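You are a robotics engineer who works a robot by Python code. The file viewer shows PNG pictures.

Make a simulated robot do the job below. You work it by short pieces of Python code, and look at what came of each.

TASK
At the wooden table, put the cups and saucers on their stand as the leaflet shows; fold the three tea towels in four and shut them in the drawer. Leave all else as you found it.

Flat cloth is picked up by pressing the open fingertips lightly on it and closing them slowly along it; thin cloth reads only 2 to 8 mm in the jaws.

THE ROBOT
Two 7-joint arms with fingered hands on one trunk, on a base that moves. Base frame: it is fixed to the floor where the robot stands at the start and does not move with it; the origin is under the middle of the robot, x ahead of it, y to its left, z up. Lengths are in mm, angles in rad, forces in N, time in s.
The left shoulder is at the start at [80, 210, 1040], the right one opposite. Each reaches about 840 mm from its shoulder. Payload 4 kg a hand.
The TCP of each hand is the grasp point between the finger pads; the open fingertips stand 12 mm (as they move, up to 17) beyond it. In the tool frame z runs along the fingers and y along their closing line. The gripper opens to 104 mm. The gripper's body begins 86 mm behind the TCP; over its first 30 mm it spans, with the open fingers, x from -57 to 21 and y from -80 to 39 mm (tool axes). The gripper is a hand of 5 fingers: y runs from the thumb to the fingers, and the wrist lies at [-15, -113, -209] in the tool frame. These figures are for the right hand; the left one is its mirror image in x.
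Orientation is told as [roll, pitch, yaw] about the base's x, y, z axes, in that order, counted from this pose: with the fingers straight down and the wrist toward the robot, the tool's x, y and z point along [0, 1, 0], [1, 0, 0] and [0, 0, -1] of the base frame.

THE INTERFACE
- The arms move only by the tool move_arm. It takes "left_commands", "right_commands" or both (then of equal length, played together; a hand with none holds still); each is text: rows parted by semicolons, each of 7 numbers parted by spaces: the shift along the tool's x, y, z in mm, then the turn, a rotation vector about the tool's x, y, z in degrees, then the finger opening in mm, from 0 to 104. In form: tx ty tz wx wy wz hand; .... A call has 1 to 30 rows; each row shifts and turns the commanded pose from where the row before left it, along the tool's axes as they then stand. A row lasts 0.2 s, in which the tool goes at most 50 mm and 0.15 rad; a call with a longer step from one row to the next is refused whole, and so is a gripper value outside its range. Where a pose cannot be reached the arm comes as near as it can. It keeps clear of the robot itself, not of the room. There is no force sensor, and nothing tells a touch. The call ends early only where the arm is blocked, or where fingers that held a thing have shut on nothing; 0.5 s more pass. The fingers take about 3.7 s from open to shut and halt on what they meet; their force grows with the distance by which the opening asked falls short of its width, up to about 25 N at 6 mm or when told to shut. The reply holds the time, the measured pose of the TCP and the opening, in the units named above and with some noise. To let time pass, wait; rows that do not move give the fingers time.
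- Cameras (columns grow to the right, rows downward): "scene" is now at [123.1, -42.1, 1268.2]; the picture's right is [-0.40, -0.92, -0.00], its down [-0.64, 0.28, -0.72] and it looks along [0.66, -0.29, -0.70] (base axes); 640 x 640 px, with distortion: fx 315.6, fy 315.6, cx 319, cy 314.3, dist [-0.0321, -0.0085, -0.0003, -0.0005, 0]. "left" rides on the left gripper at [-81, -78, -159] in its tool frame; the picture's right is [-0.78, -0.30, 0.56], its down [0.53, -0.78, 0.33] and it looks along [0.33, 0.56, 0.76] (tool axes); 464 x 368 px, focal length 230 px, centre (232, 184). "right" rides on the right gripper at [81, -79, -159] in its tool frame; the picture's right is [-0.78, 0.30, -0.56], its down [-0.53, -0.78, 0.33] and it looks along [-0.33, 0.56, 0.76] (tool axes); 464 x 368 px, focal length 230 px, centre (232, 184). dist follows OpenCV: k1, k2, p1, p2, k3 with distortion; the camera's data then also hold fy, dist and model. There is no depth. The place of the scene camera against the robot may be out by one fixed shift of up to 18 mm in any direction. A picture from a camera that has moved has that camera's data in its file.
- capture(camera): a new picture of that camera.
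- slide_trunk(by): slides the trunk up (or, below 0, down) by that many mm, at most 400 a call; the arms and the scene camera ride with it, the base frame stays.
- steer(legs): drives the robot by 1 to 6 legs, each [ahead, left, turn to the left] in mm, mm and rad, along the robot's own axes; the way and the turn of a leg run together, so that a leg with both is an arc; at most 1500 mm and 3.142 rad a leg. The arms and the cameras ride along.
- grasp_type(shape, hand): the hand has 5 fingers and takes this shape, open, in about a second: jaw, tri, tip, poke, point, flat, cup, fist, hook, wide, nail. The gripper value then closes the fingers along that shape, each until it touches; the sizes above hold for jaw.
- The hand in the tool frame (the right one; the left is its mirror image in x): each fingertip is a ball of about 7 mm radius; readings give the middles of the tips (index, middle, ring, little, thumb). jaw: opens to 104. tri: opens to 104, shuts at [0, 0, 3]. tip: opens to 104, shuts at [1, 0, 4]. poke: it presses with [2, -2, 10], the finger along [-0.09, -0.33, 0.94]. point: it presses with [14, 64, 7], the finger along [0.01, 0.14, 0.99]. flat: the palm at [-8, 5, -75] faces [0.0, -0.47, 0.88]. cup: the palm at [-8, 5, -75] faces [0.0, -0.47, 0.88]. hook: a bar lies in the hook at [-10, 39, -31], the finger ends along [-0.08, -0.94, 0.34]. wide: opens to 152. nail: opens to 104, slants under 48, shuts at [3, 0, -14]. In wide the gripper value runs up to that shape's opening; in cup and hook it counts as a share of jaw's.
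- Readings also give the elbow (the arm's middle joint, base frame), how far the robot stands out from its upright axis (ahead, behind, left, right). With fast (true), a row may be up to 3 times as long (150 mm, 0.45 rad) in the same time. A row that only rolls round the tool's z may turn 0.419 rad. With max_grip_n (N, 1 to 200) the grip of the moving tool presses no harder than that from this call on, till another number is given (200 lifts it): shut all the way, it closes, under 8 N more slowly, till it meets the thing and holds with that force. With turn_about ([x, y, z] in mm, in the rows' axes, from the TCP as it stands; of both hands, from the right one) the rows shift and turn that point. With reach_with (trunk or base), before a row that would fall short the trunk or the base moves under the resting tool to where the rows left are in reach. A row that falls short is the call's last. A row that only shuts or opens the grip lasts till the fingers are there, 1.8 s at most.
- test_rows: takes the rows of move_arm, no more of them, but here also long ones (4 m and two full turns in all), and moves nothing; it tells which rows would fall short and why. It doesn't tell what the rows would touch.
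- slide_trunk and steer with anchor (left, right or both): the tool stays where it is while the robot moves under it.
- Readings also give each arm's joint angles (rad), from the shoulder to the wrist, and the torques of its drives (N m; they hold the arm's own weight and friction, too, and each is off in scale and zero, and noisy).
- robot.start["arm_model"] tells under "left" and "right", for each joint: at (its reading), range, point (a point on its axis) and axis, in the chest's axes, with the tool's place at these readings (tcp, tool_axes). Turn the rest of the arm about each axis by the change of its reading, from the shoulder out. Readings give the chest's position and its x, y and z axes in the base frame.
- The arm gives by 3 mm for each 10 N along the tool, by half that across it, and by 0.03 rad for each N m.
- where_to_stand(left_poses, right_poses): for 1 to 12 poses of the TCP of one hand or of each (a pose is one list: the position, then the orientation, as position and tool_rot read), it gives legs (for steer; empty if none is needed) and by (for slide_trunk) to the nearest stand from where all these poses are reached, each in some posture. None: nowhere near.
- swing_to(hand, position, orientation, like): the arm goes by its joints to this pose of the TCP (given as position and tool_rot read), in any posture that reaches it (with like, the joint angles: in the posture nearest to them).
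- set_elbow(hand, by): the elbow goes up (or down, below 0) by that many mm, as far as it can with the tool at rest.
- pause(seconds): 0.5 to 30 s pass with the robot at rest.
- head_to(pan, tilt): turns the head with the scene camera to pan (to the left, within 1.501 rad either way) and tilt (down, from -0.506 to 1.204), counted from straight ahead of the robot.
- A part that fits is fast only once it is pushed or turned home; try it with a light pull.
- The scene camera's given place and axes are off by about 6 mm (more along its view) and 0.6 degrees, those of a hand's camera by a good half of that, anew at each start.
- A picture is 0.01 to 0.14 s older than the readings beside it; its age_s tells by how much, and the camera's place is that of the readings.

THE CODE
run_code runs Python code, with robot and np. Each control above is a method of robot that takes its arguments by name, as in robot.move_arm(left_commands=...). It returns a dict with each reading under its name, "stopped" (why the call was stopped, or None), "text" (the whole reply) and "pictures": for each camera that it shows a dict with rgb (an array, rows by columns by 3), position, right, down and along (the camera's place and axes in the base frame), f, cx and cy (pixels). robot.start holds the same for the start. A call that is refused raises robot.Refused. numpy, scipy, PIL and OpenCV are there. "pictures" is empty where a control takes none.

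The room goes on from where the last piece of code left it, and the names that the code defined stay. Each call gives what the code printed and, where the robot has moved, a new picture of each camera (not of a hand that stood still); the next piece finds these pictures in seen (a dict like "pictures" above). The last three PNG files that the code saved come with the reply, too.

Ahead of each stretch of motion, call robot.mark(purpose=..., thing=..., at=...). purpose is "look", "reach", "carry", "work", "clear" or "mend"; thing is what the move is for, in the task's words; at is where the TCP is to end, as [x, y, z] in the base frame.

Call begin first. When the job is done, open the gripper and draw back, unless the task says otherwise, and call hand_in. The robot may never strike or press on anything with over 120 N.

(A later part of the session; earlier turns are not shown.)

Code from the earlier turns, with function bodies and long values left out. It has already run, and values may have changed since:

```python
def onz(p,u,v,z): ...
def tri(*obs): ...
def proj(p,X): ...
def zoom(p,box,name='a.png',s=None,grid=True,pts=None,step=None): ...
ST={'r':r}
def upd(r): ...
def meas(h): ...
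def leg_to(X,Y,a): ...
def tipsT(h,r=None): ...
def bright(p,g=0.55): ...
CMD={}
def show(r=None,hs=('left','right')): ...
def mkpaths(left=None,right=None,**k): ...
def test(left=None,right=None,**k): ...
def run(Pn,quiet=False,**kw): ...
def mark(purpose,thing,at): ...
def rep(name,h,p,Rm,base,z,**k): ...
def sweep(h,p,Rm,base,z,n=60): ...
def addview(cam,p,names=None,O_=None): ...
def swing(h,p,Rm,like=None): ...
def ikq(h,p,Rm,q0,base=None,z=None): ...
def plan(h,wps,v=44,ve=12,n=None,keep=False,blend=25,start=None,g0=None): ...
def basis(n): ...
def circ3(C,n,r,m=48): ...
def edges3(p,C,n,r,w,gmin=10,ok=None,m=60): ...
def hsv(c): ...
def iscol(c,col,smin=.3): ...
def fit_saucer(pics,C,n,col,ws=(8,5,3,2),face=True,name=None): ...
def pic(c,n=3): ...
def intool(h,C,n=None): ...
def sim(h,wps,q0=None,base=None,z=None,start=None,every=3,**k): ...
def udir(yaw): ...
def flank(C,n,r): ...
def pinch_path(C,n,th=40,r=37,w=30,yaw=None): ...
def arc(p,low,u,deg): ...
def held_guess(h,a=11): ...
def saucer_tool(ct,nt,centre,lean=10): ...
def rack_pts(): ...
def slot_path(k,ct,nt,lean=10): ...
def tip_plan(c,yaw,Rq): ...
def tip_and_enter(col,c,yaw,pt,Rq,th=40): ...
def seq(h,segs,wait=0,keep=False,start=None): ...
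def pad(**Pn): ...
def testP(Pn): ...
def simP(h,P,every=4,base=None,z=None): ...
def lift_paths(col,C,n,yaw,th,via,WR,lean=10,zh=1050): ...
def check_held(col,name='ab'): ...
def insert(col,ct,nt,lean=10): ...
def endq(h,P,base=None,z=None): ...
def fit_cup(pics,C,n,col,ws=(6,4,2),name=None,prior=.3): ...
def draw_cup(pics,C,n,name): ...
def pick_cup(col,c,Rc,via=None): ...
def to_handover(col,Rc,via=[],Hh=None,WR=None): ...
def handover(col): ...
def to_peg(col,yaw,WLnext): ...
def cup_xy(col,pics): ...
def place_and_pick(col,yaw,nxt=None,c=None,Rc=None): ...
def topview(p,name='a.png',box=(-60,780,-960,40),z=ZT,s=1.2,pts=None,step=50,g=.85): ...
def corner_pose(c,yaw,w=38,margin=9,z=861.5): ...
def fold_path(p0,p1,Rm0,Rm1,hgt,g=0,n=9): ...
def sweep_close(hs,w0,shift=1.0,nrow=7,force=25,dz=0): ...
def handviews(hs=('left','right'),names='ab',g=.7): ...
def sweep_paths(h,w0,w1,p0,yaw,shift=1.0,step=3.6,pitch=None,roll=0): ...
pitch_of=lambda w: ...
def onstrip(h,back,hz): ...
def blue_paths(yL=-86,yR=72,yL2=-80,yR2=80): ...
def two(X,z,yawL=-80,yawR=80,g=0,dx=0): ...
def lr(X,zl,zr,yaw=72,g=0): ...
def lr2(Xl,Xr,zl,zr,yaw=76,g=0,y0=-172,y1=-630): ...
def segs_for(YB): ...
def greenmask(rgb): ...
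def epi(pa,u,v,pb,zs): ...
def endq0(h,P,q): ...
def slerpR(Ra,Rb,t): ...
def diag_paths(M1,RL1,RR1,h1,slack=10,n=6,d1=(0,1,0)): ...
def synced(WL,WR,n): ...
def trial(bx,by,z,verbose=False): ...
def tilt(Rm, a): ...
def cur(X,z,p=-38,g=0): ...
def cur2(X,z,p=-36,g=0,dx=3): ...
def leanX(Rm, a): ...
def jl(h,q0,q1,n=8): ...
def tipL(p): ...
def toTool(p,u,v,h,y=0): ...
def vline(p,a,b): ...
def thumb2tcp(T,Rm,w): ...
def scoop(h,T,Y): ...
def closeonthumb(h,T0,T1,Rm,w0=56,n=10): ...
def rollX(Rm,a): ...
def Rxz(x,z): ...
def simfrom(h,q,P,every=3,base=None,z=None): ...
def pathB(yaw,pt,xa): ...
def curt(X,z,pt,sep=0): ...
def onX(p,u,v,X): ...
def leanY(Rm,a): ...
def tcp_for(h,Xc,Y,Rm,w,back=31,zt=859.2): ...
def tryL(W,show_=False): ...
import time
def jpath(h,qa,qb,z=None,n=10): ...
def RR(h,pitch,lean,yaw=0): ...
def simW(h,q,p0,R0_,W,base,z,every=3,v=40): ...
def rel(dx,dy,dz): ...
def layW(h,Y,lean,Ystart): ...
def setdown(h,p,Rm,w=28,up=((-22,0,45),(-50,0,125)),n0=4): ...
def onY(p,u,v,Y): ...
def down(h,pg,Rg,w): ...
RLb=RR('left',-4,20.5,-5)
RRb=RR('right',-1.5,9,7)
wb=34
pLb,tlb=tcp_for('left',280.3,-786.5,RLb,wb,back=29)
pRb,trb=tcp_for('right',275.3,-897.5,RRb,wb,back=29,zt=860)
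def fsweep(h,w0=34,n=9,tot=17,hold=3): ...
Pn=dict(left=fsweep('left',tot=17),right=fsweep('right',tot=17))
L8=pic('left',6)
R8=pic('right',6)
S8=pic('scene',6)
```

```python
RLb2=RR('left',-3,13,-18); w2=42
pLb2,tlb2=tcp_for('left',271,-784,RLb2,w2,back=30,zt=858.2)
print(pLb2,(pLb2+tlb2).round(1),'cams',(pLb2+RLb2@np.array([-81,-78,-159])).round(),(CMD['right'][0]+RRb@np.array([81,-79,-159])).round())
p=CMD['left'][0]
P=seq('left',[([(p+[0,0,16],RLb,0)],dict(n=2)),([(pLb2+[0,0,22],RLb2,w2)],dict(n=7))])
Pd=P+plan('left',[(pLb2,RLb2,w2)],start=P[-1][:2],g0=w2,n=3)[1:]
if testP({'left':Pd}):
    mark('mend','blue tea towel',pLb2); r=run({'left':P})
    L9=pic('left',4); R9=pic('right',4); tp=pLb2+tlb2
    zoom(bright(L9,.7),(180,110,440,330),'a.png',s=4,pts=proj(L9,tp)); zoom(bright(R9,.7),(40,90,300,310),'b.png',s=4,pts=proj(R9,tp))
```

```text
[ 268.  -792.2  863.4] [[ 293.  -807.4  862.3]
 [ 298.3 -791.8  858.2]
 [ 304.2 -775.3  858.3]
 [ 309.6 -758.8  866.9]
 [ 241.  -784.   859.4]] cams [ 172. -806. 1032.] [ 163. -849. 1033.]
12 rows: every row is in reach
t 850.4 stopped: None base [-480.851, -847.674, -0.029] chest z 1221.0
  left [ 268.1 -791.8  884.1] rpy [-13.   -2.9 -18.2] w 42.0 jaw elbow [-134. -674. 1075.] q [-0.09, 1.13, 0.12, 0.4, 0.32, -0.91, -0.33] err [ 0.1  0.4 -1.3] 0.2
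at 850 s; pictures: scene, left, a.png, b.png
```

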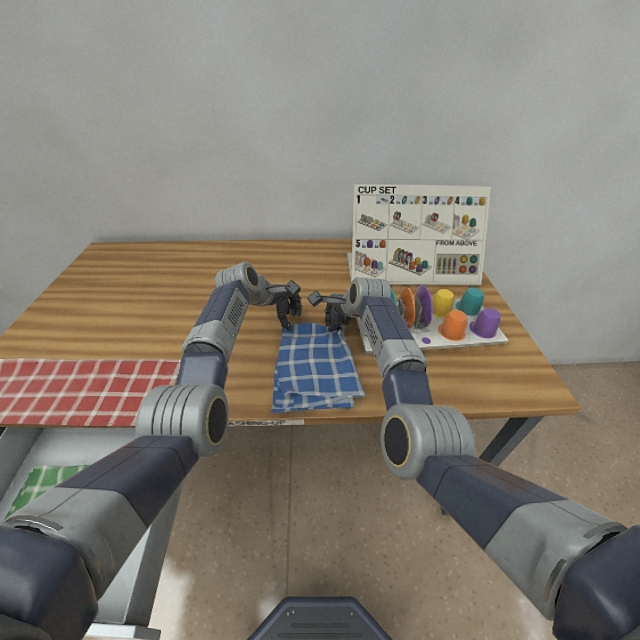

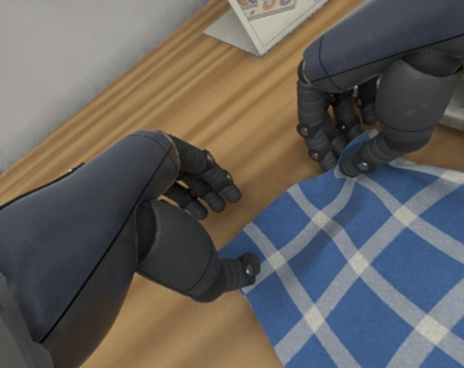

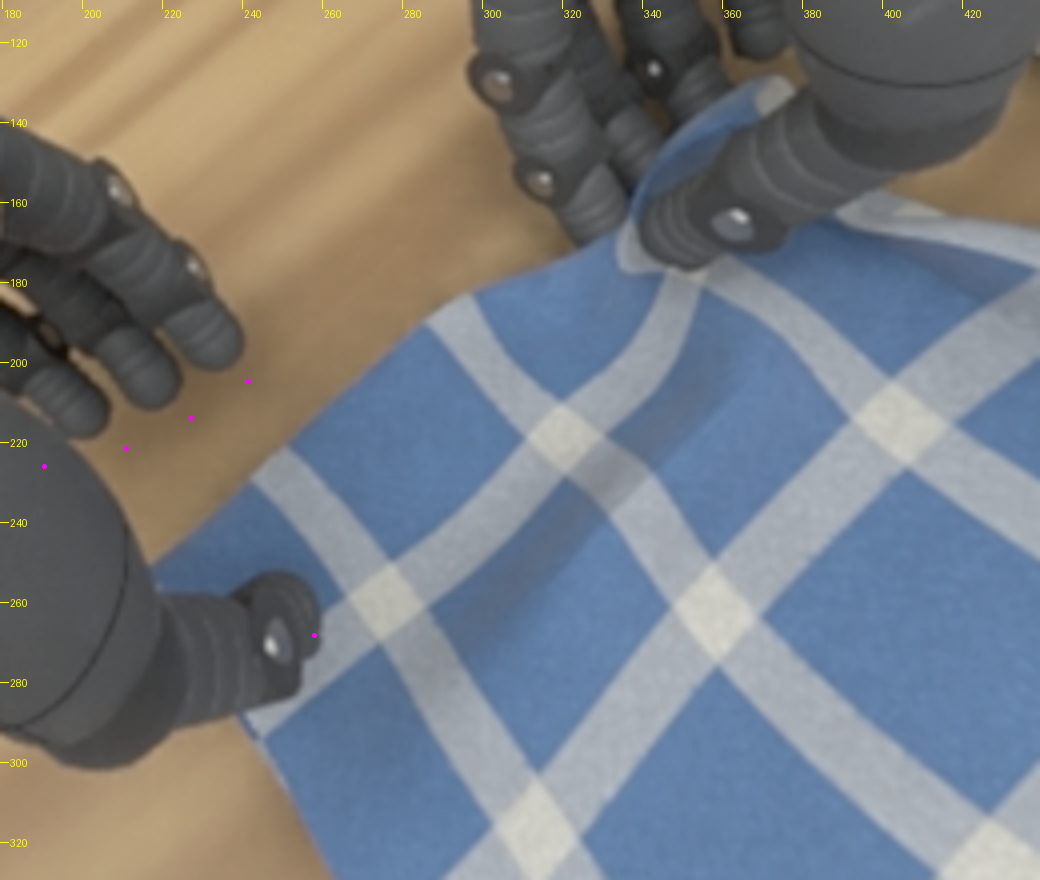

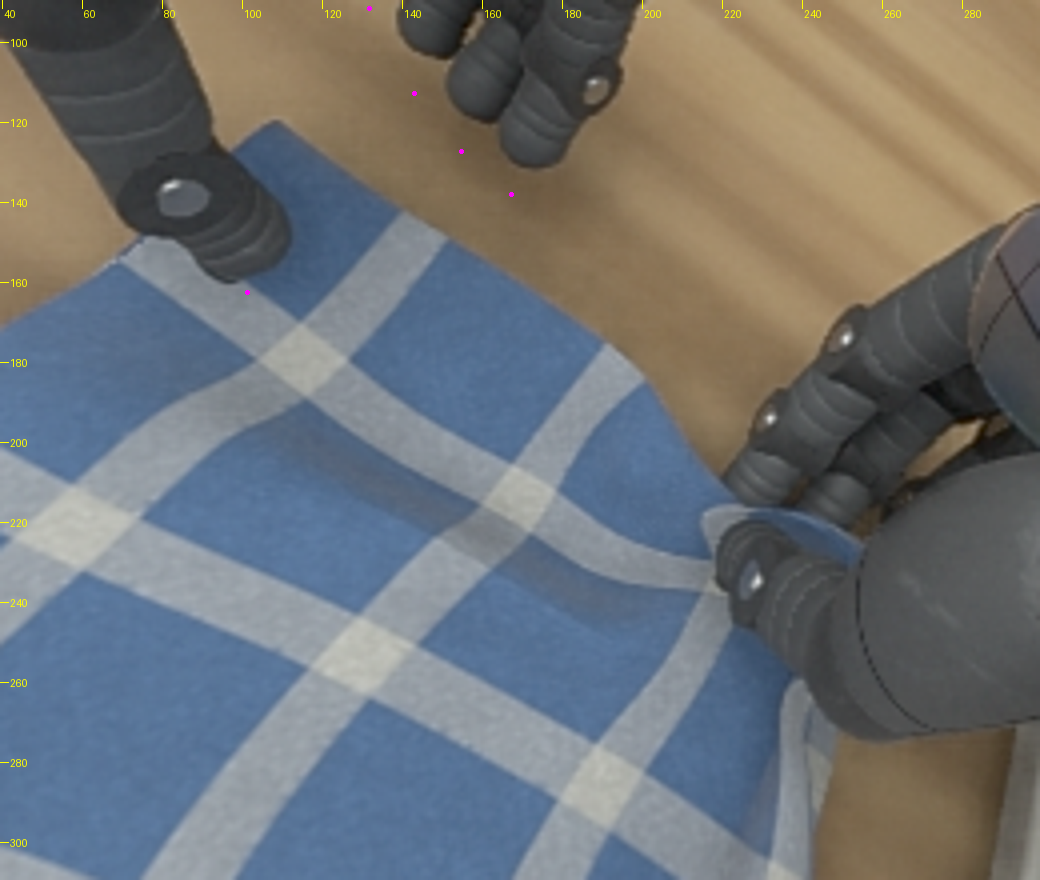

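```python
for a,b in (((246,225),(145,145)),((292,186),(196,180)),((276,260),(115,179)),((320,219),(168,213))): print(tri((L9,*a),(R9,*b)))
print('corner',onz(R9,108,119,866),onz(R9,108,119,870))
```

```text
(array([ 273.5, -798.5,  863.6]), [0.4, 0.4])
(array([ 269.6, -849.1,  868.8]), [0.2, 0.2])
(array([ 237.4, -798.7,  856.4]), [0.1, 0.1])
(array([ 237.4, -845.9,  857.3]), [0.5, 0.5])
corner [ 272.2 -764.7  866. ] [ 269.6 -766.7  870. ]
at 850 s; pictures: none, as the robot has not moved
```

```python
pLb2,tlb2=tcp_for('left',273,-784.5,RLb2,w2,back=30.5,zt=858.2)
P=plan('left',[(pLb2,RLb2,w2)],n=3,v=12,ve=4); P+=[P[-1]]
y=udir(-18); n=11
P+=[(pLb2-y*21*min(1,i/(n-.5))+[0,0,-0.8*i/n],RLb2,w2*(1-i/n)) for i in range(1,n+1)]; P+=[P[-1]]*3
r=run({'left':P},max_grip_n=20); print(tipsT('left').round(1), r['left_fingertips'])
L9=pic('left',4); R9=pic('right',4)
zoom(bright(L9,.7),(180,110,440,330),'a.png',s=4); zoom(bright(R9,.7),(40,90,300,310),'b.png',s=4)
```

```text
t 854.1 stopped: None base [-480.851, -847.674, -0.029] chest z 1221.1
  left [ 249.7 -786.5  864.9] rpy [-13.1  -3.1 -17.6] w 8.2 jaw elbow [-153. -673. 1045.] q [-0.1, 1.01, 0.12, 0.55, 0.32, -0.94, -0.32] err [ 0.2 -0.3  2.3] 0.4
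[[ 259.7 -796.6  862.7]
 [ 264.  -780.1  860.5]
 [ 265.2 -763.2  858.5]
 [ 270.3 -747.8  867.9]
 [ 246.6 -787.2  865. ]] [[-5.8, 12.4, 4.3], [11.2, 11.4, 2.5], [27.7, 7.4, 0.5], [41.4, 8.1, -12.3], [-1.7, -2.7, 0.1]]
at 854 s; pictures: scene, left, a.png, b.png
```

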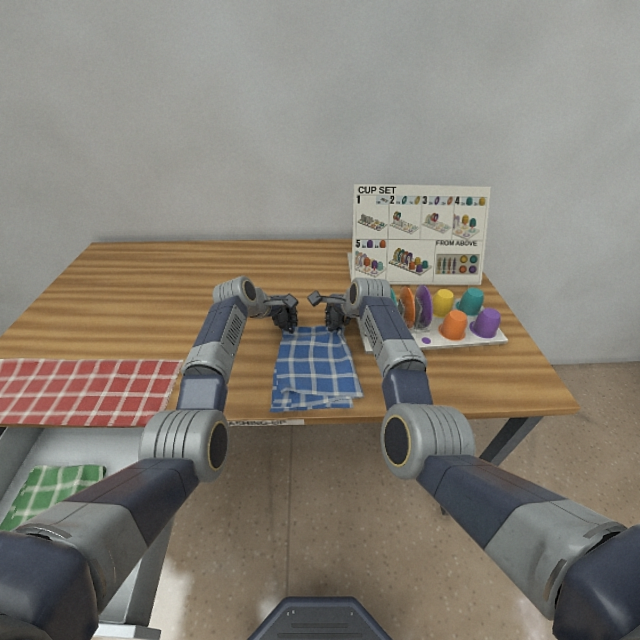

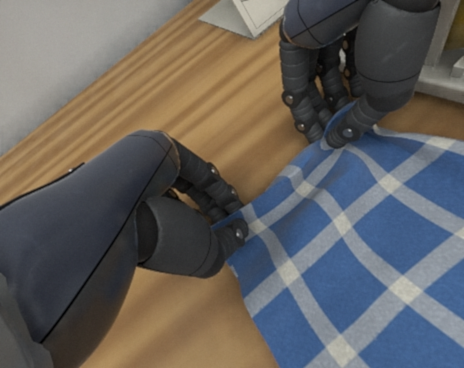

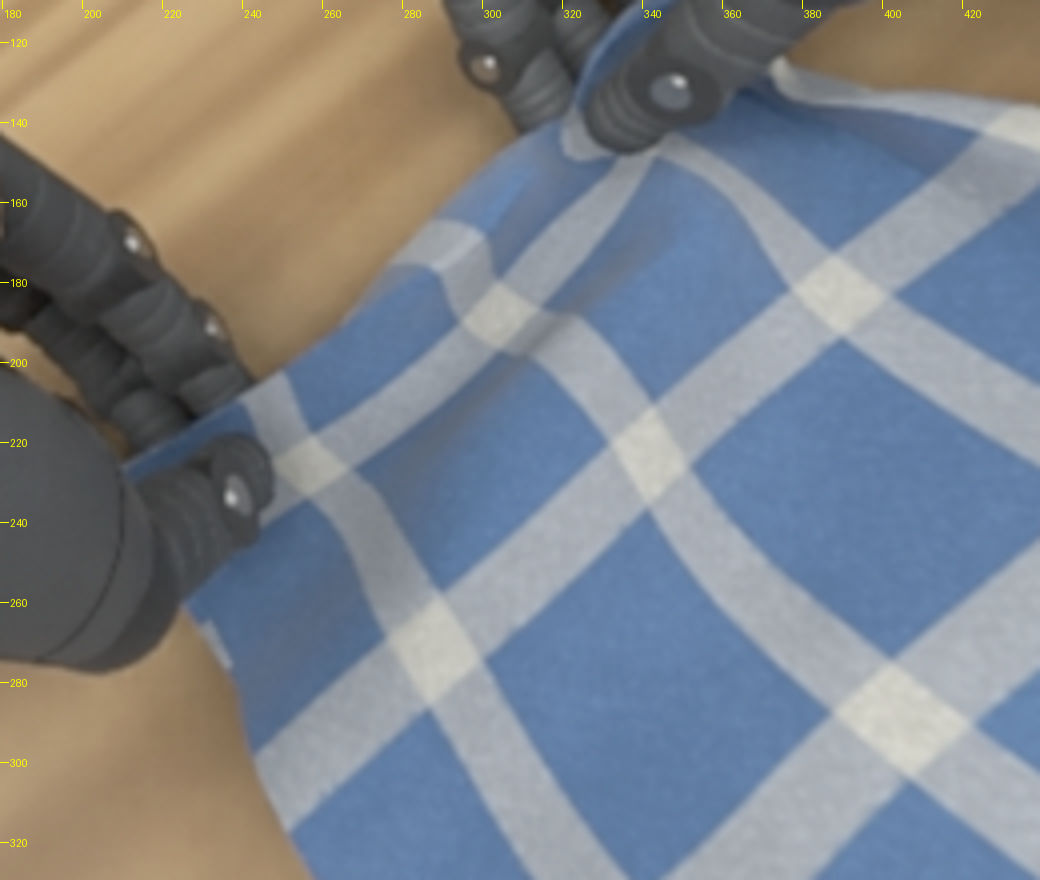

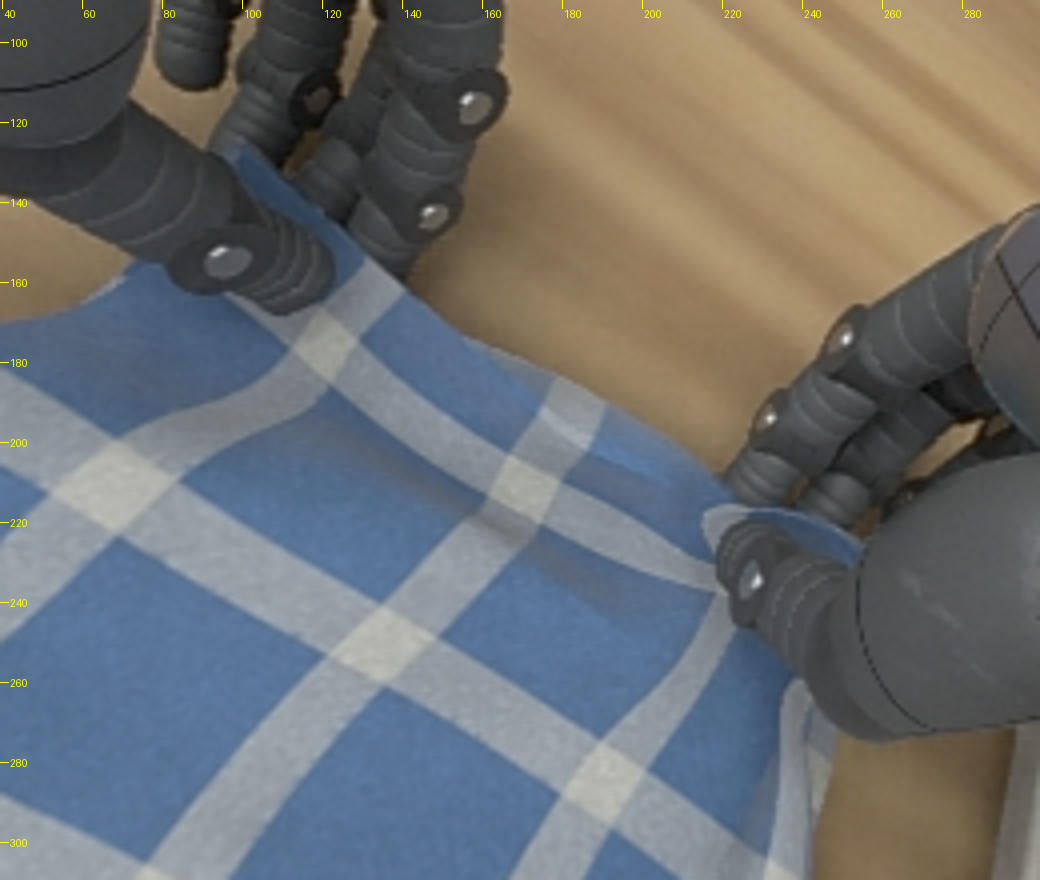

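```python
WL=[((240,-785,965),RR('left',-6,17,-13),0),((168,-788,1065),RR('left',-14,22,-8),0),((72,-794,1120),RR('left',-22,25,-5),0),((-50,-800,1122),RR('left',-28,26,-4),0)]
WR=[((241,-891,965),RR('right',-5,10,6),0),((168,-894,1065),RR('right',-14,12,5),0),((70,-900,1120),RR('right',-22,13,3),0),((-53,-906,1122),RR('right',-28,13,1),0)]
Pn=synced(WL,WR,17)
print(endq('left',Pn['left']),endq('right',Pn['right']))
print(min(np.linalg.norm((a[0]+a[1]@np.array([-81,-78,-159]))-(b_[0]+b_[1]@np.array([81,-79,-159]))) for a,b_ in zip(Pn['left'],Pn['right'])), max(np.linalg.norm(a[0]-b_[0]) for a,b_ in zip(Pn['left'],Pn['right'])))
if testP(Pn):
    mark('carry','blue tea towel',(-63,-478,742)); r=run(Pn)
    L3=pic('left',4); R3=pic('right',4); S3=pic('scene',4)
    zoom(bright(L3,.6),(200,110,464,368),'a.png',s=4); zoom(bright(R3,.6),(20,130,280,368),'b.png',s=4); zoom(bright(S3,.6),(240,320,410,470),'c.png',s=6)
```

```text
([-0.33, 0.41, 0.12, 2.42, 0.17, -1.63, 0.32], np.float64(0.15), np.float64(0.2), np.float64(0.19), 938) ([-0.73, 0.52, 0.23, 2.38, -0.31, -1.72, 0.19], np.float64(0.18), np.float64(0.2), np.float64(0.2), 952)
49.18771652987966 106.8683769877695
17 rows: every row is in reach
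t 858.3 stopped: None base [-480.851, -847.674, -0.029] chest z 1221.0
  left [ -50.4 -799.4 1121.1] rpy [-25.9 -27.7  -4.5] w 2.8 jaw elbow [-300. -676.  938.] q [-0.31, 0.41, 0.11, 2.43, 0.19, -1.64, 0.32] err [-0.4  0.6 -0.9] 0.5
  right [ -54.  -904.4 1122.5] rpy [ 12.8 -27.8   1. ] w 9.2 jaw elbow [-308. -966.  953.] q [-0.76, 0.53, 0.22, 2.39, -0.35, -1.74, 0.19] err [-1.   1.6  0.5] 0.3
at 859 s; pictures: scene, right, left, a.png, b.png, c.png
```

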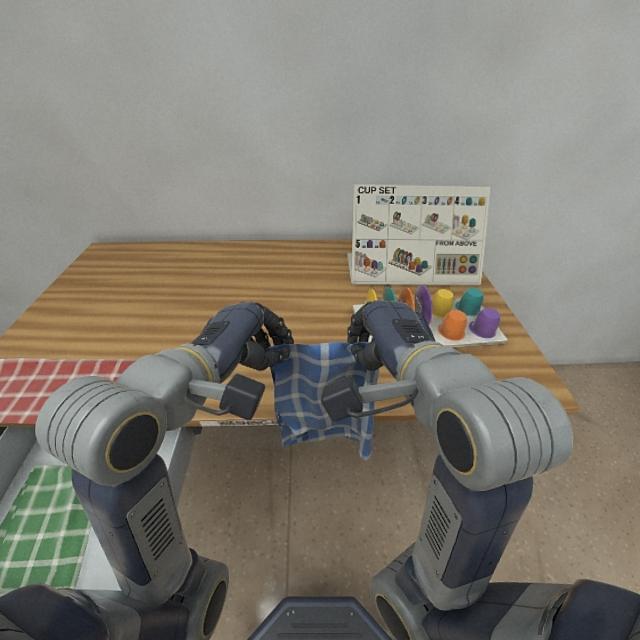

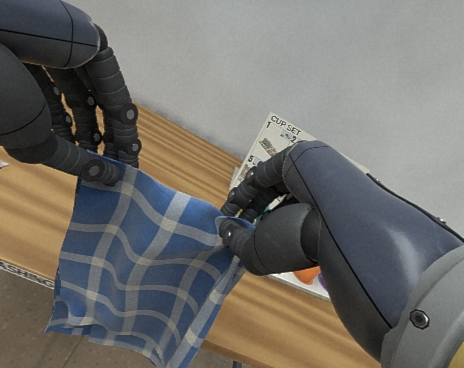

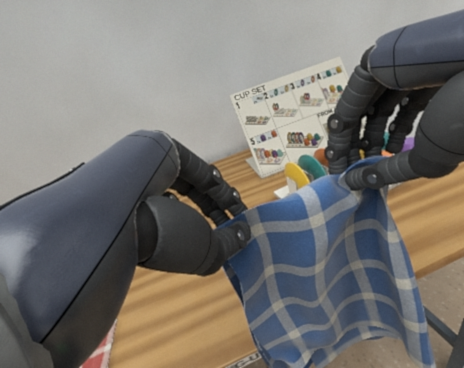

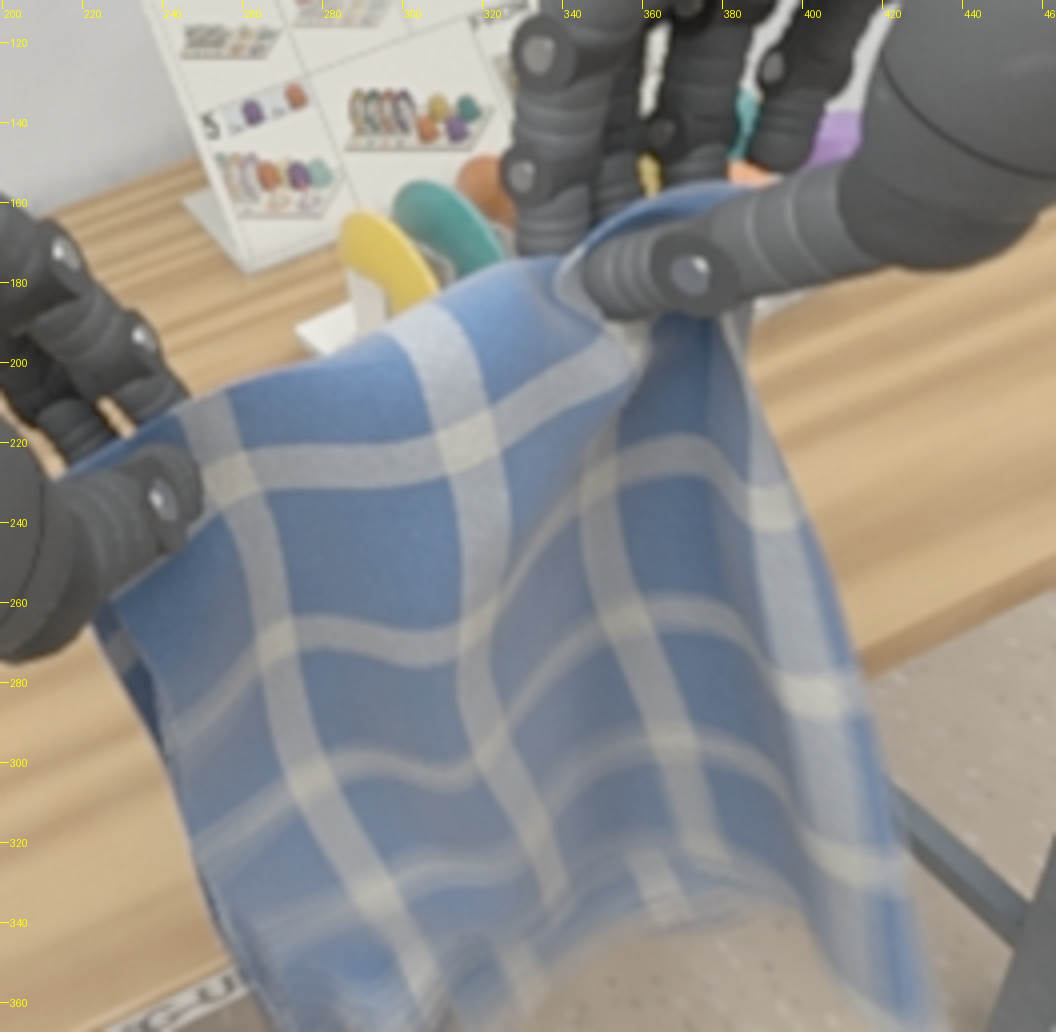

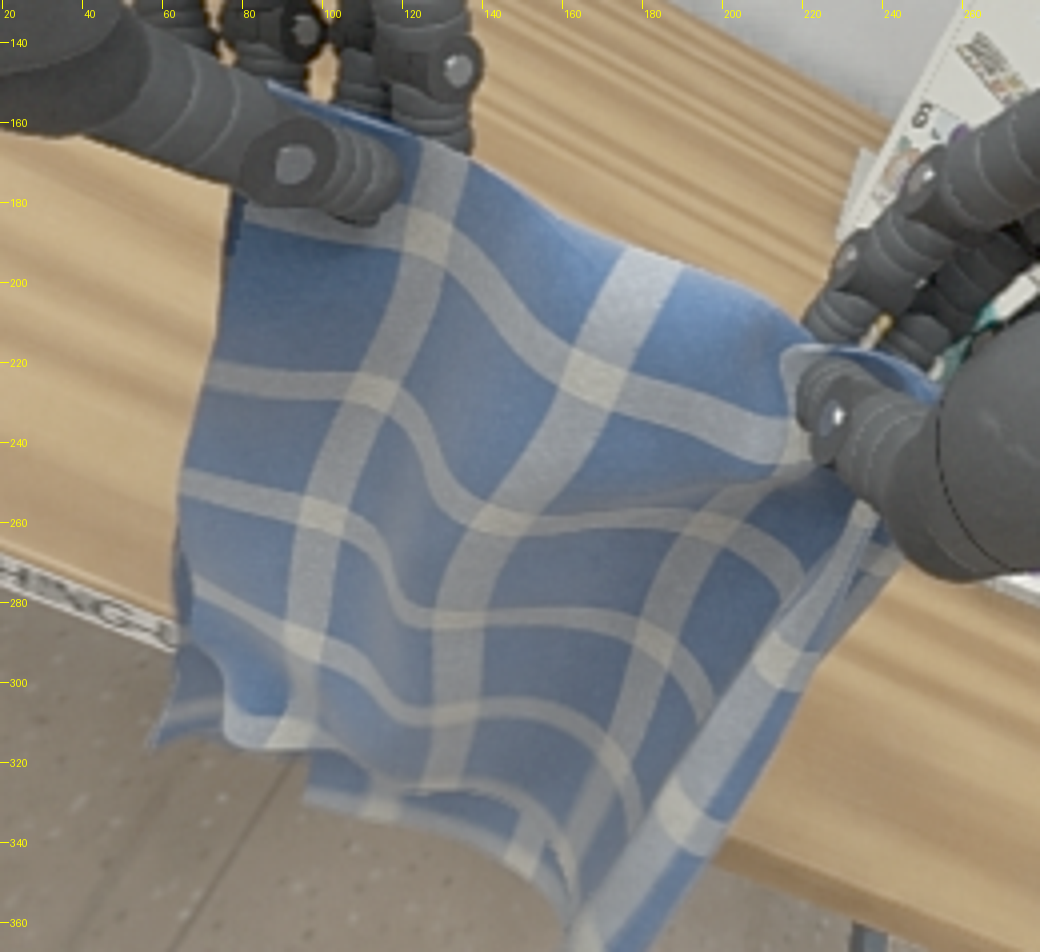

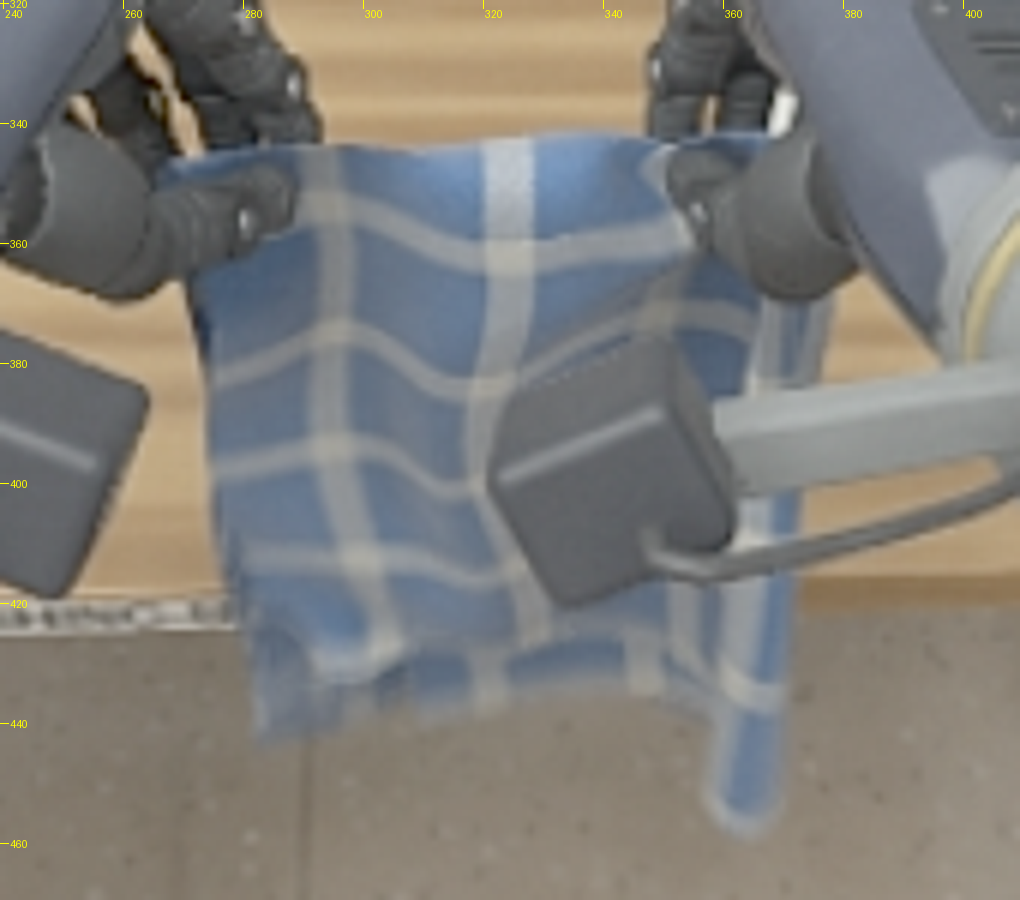

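```python
time.sleep(1.0)
L3=pic('left',3); R3=pic('right',3); S3=pic('scene',3)
zoom(bright(L3,.6),(200,110,464,368),'a.png',s=4); zoom(bright(R3,.6),(20,130,280,368),'b.png',s=4); zoom(bright(S3,.6),(240,320,410,470),'c.png',s=6)
```

```text
at 860 s; pictures: a.png, b.png, c.png
```

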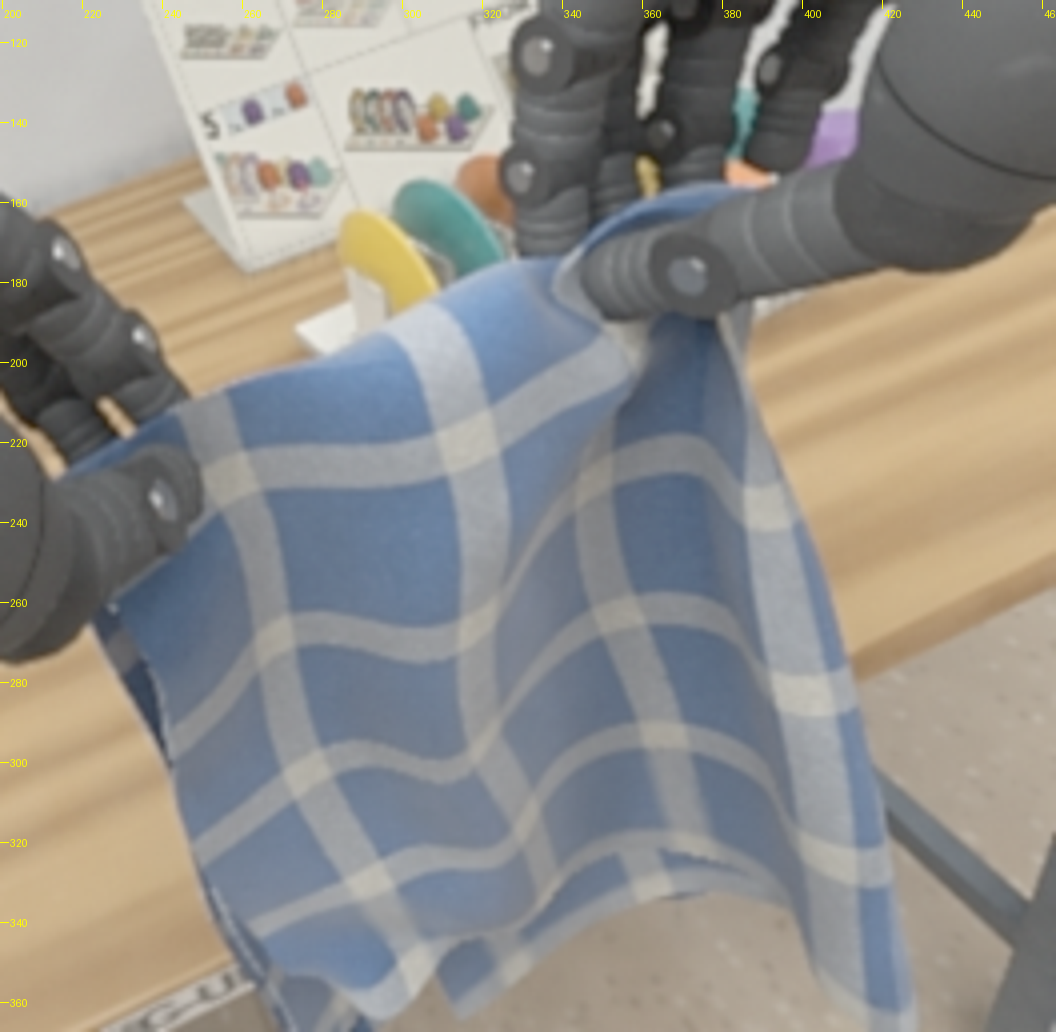

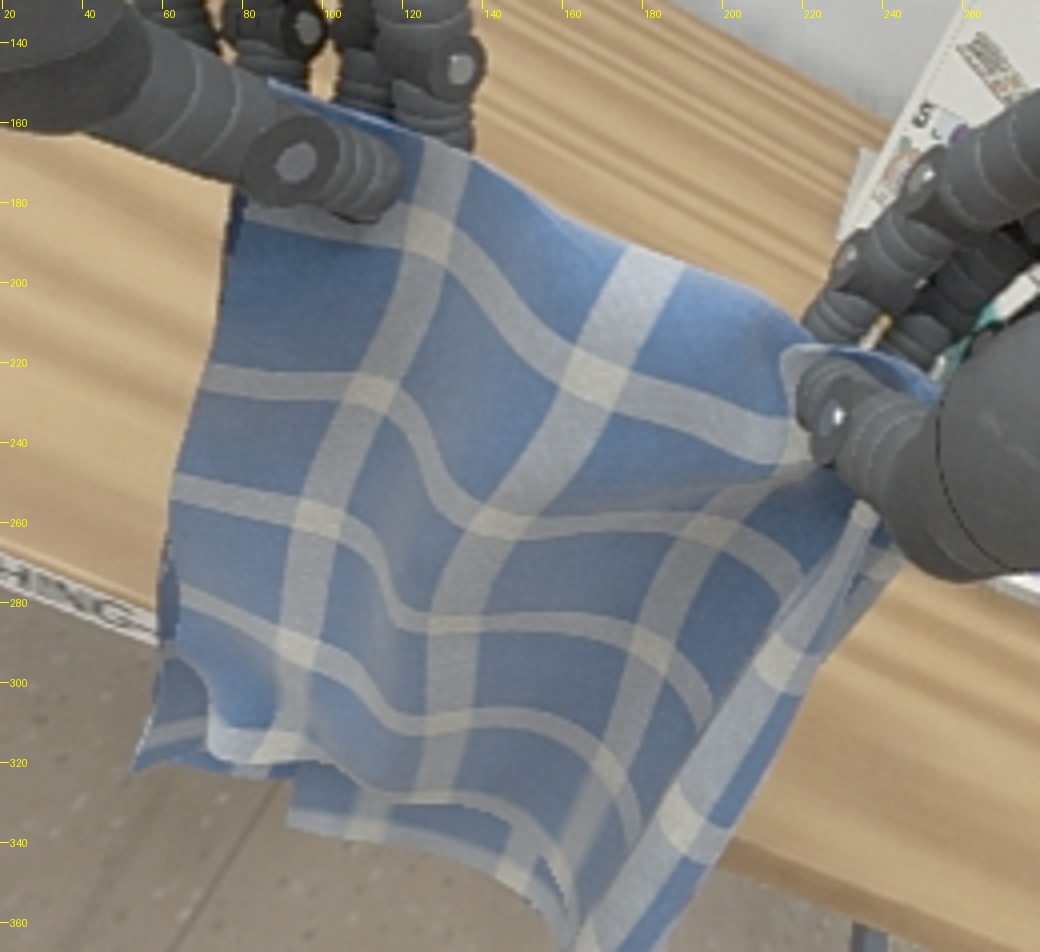

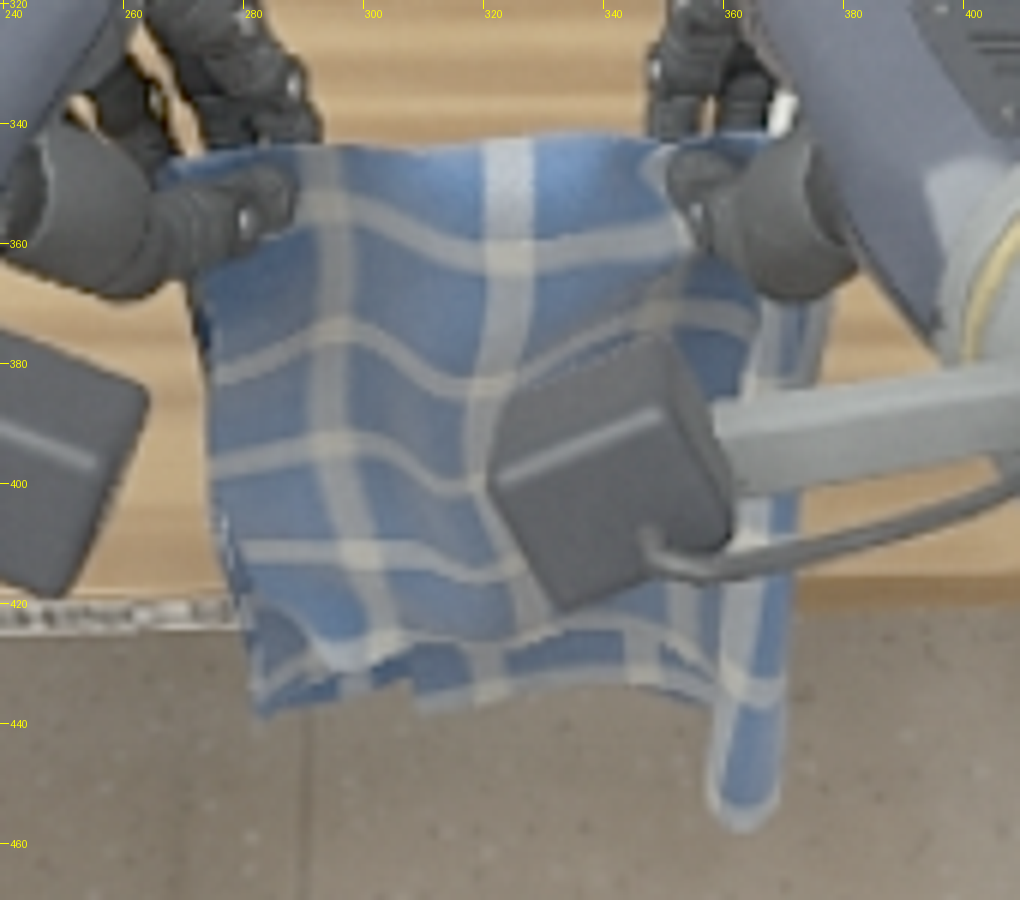

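```python
for nm,a,b in (('r2 edge',(391,237),(235,258)),('r3 edge',(399,283),(214,294)),('r4 edge',(408,325),(190,333)),('r2 s3',(349,228),(196,259)),('r3 s3',(357,262),(185,292)),('r4 s3',(365,293),(170,317)),('r2 s2',(318,270),(143,260)),('r3 s2',(321,296),(132,285)),('r4 s2',(330,320),(131,310)),('r2 s1',(268,269),(112,227)),('r3 s1',(277,303),(98,259)),('r4 s1',(293,334),(93,292))):
    print(nm,tri((L3,*a),(R3,*b)))
print('hem L',tri((R3,53,321),(S3,283,439)),'hem2',tri((R3,92,334),(S3,308,438),(L3,314,363)),'corner',tri((S3,363,456),(L3,416,367)))
print(tipsT('right').round())
```

```text
r2 edge (array([ -85.1, -906.7, 1103.3]), [16.6, 16.6])
r3 edge (array([ -93.9, -906.7, 1065.4]), [18.3, 18.3])
r4 edge (array([ -99.4, -911.6, 1011.1]), [16.8, 16.8])
r2 s3 (array([ -54.4, -895. , 1071.7]), [0.1, 0.1])
r3 s3 (array([ -50.4, -905.4, 1015.7]), [0.1, 0.1])
r4 s3 (array([ -61. , -904.6,  979.6]), [1.2, 1.2])
r2 s2 (array([ -66.5, -853. , 1055.5]), [1.1, 1.1])
r3 s2 (array([ -63.5, -853.7, 1012.2]), [0.4, 0.4])
r4 s2 (array([ -54.6, -863.8,  950.1]), [2.0, 2.0])
r2 s1 (array([ -49.1, -814.4, 1059.3]), [0.3, 0.3])
r3 s1 (array([ -52.3, -812.2, 1013.1]), [0.1, 0.1])
r4 s1 (array([ -55.5, -818.2,  958.4]), [1.4, 1.4])
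hem L (array([ -54.5, -783.7,  864.1]), [0.4, 0.4]) hem2 (array([ -54.2, -833.6,  866.6]), [0.6, 1.3, 0.8]) corner (array([-105.8, -929.4,  891.7]), [1.9, 1.9])
[[ -42. -897. 1126.]
 [ -40. -915. 1124.]
 [ -44. -931. 1121.]
 [ -45. -948. 1129.]
 [ -56. -902. 1122.]]
at 860 s; pictures: none, as the robot has not moved
```

```python
r=upd(robot.steer(legs=[leg_to(-803,-436,0.01)])); CMD.clear(); show(r)
if not r['stopped'] and meas('left')[0][0]<-358:
    r=upd(robot.slide_trunk(by=-101)); show(r)
```

```text
t 863.9 stopped: None base [-794.894, -435.241, 0.003] chest z 1221.0
  left [-370.9 -373.3 1121.1] rpy [-25.9 -27.7  -2.8] w 2.8 jaw elbow [-624. -257.  938.] q [-0.31, 0.41, 0.11, 2.44, 0.19, -1.65, 0.32] err  
  right [-370.2 -478.2 1122.2] rpy [ 12.7 -28.1   2.8] w 9.2 jaw elbow [-624. -550.  952.] q [-0.76, 0.52, 0.22, 2.39, -0.35, -1.72, 0.19] err  
t 865.8 stopped: None base [-794.797, -435.215, 0.003] chest z 1120.4
  left [-371.1 -373.8 1021. ] rpy [-25.9 -27.7  -2.8] w 2.8 jaw elbow [-623. -258.  837.] q [-0.32, 0.41, 0.11, 2.44, 0.19, -1.65, 0.32] err  
  right [-369.7 -478.6 1021.9] rpy [ 12.8 -28.1   2.8] w 9.2 jaw elbow [-623. -549.  851.] q [-0.76, 0.53, 0.22, 2.39, -0.35, -1.72, 0.19] err
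at 866 s; pictures: scene, right, left
```

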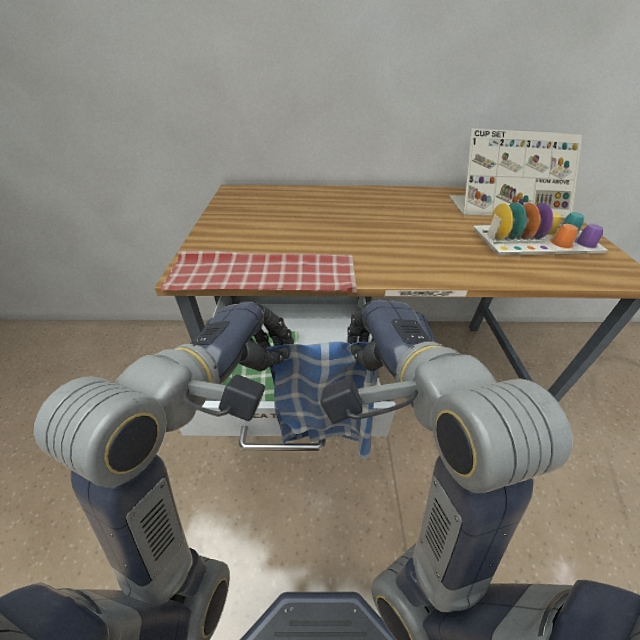

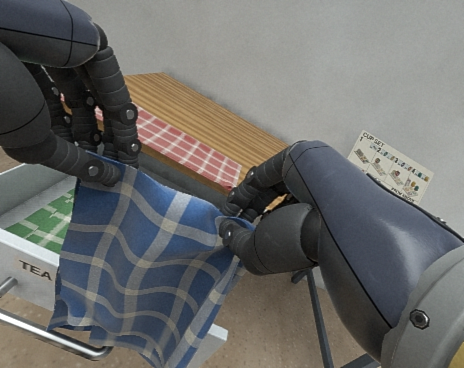

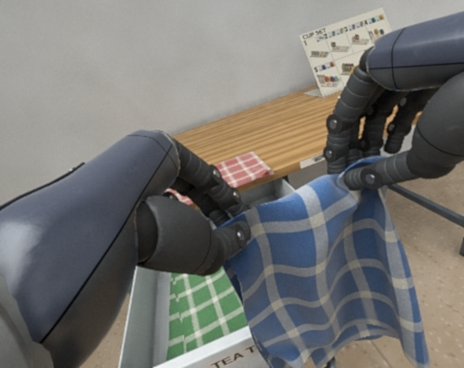

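```python
WL=[((-305,-372,1004),RR('left',-25,26,-3),0),((-235,-371,964),RR('left',-20,26,-4),0),((-172,-370,904),RR('left',-14,26,-4),0),((-122,-370,834),RR('left',-9,26,-4),0),((-85,-370,786),RR('left',-6,26,-4),0)]
WR=[((-303,-478,1004),RR('right',-25,11,6),0),((-233,-478,964),RR('right',-20,8,9),0),((-170,-477,904),RR('right',-14,6,9),0),((-120,-477,832),RR('right',-9,4,8),0),((-84,-477,782),RR('right',-6,4,7),0)]
Pf=synced(WL,WR,18); print(endq('left',Pf['left']),endq('right',Pf['right']))
if testP(Pf):
    Pn=synced(WL[:3],WR[:3],11); r=run(Pn)
    L3=pic('left',3); R3=pic('right',3); S3=pic('scene',3)
    zoom(bright(S3,.6),(240,290,410,450),'c.png',s=6)
```

```text
([-0.14, 0.85, 0.18, 0.81, 0.37, -0.94, -0.08], np.float64(0.16), np.float64(0.2), np.float64(0.14), 838) ([-0.37, 0.91, 0.34, 0.81, -0.2, -0.94, 0.01], np.float64(0.2), np.float64(0.2), np.float64(0.13), 852)
18 rows: every row is in reach
t 870.4 stopped: None base [-794.894, -435.241, 0.003] chest z 1120.4
  left [-170.8 -369.7  903.2] rpy [-25.9 -14.   -4.1] w 0.6 jaw elbow [-557. -259.  869.] q [-0.19, 0.65, 0.16, 1.53, 0.32, -1.27, 0.09] err [ 1.2  0.3 -0.8] 0.1
  right [-170.1 -477.3  902.8] rpy [  6.  -14.1   8.9] w 9.0 jaw elbow [-556. -554.  884.] q [-0.48, 0.73, 0.31, 1.52, -0.12, -1.31, -0.01] err [-0.1 -0.3 -1.2] 0.2
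at 871 s; pictures: scene, right, left, c.png
```

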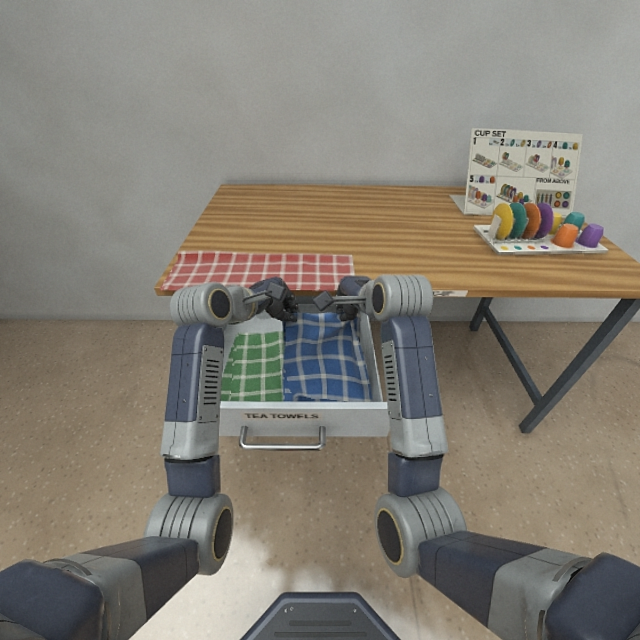

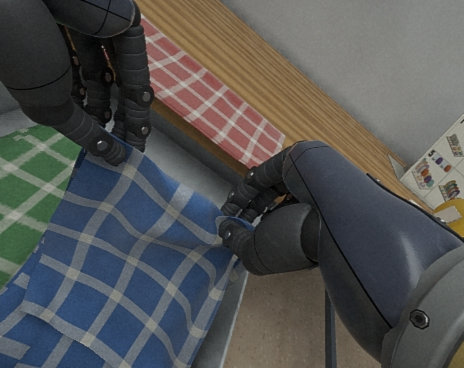

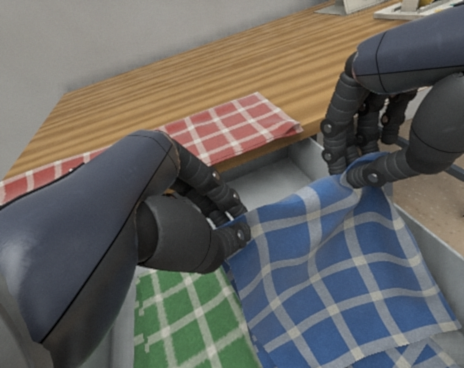

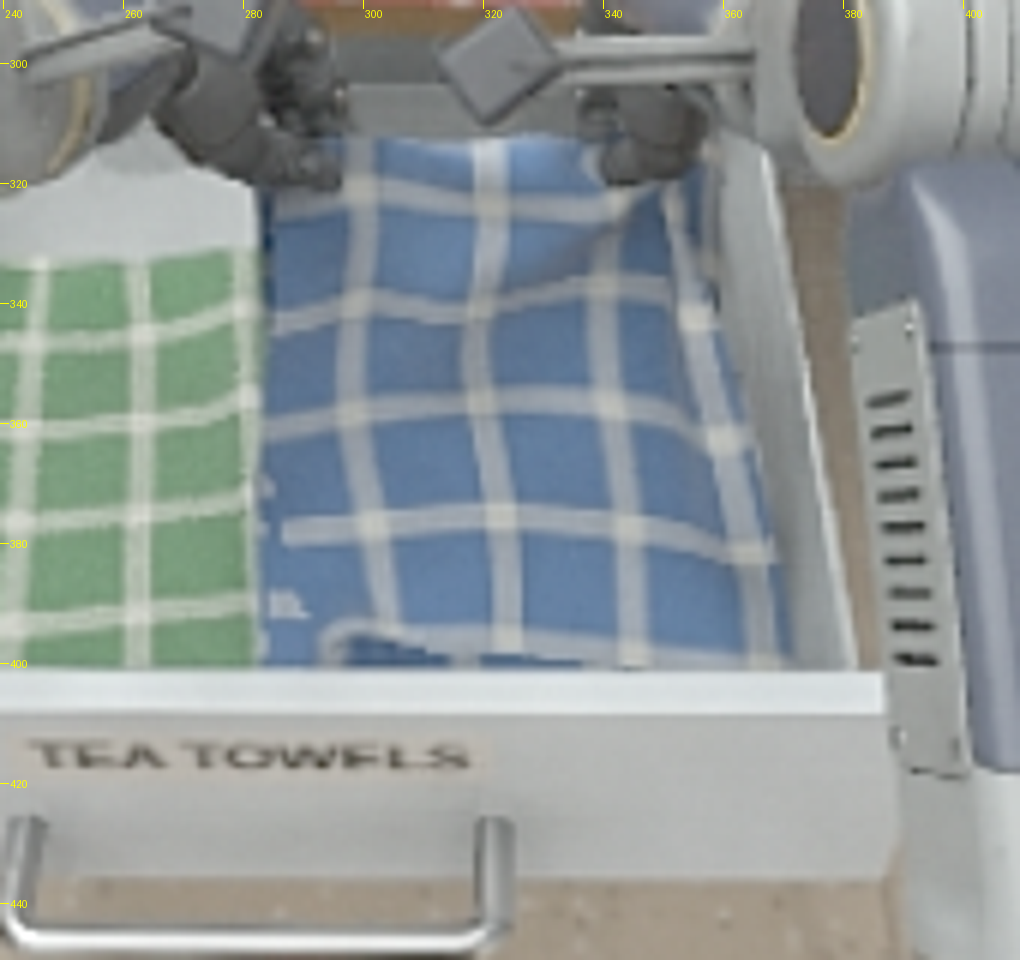

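```python
zoom(bright(L3,.6),(220,190,464,368),'a.png',s=5); zoom(bright(R3,.6),(0,170,260,368),'b.png',s=4)
```

```text
at 871 s; pictures: a.png, b.png
```

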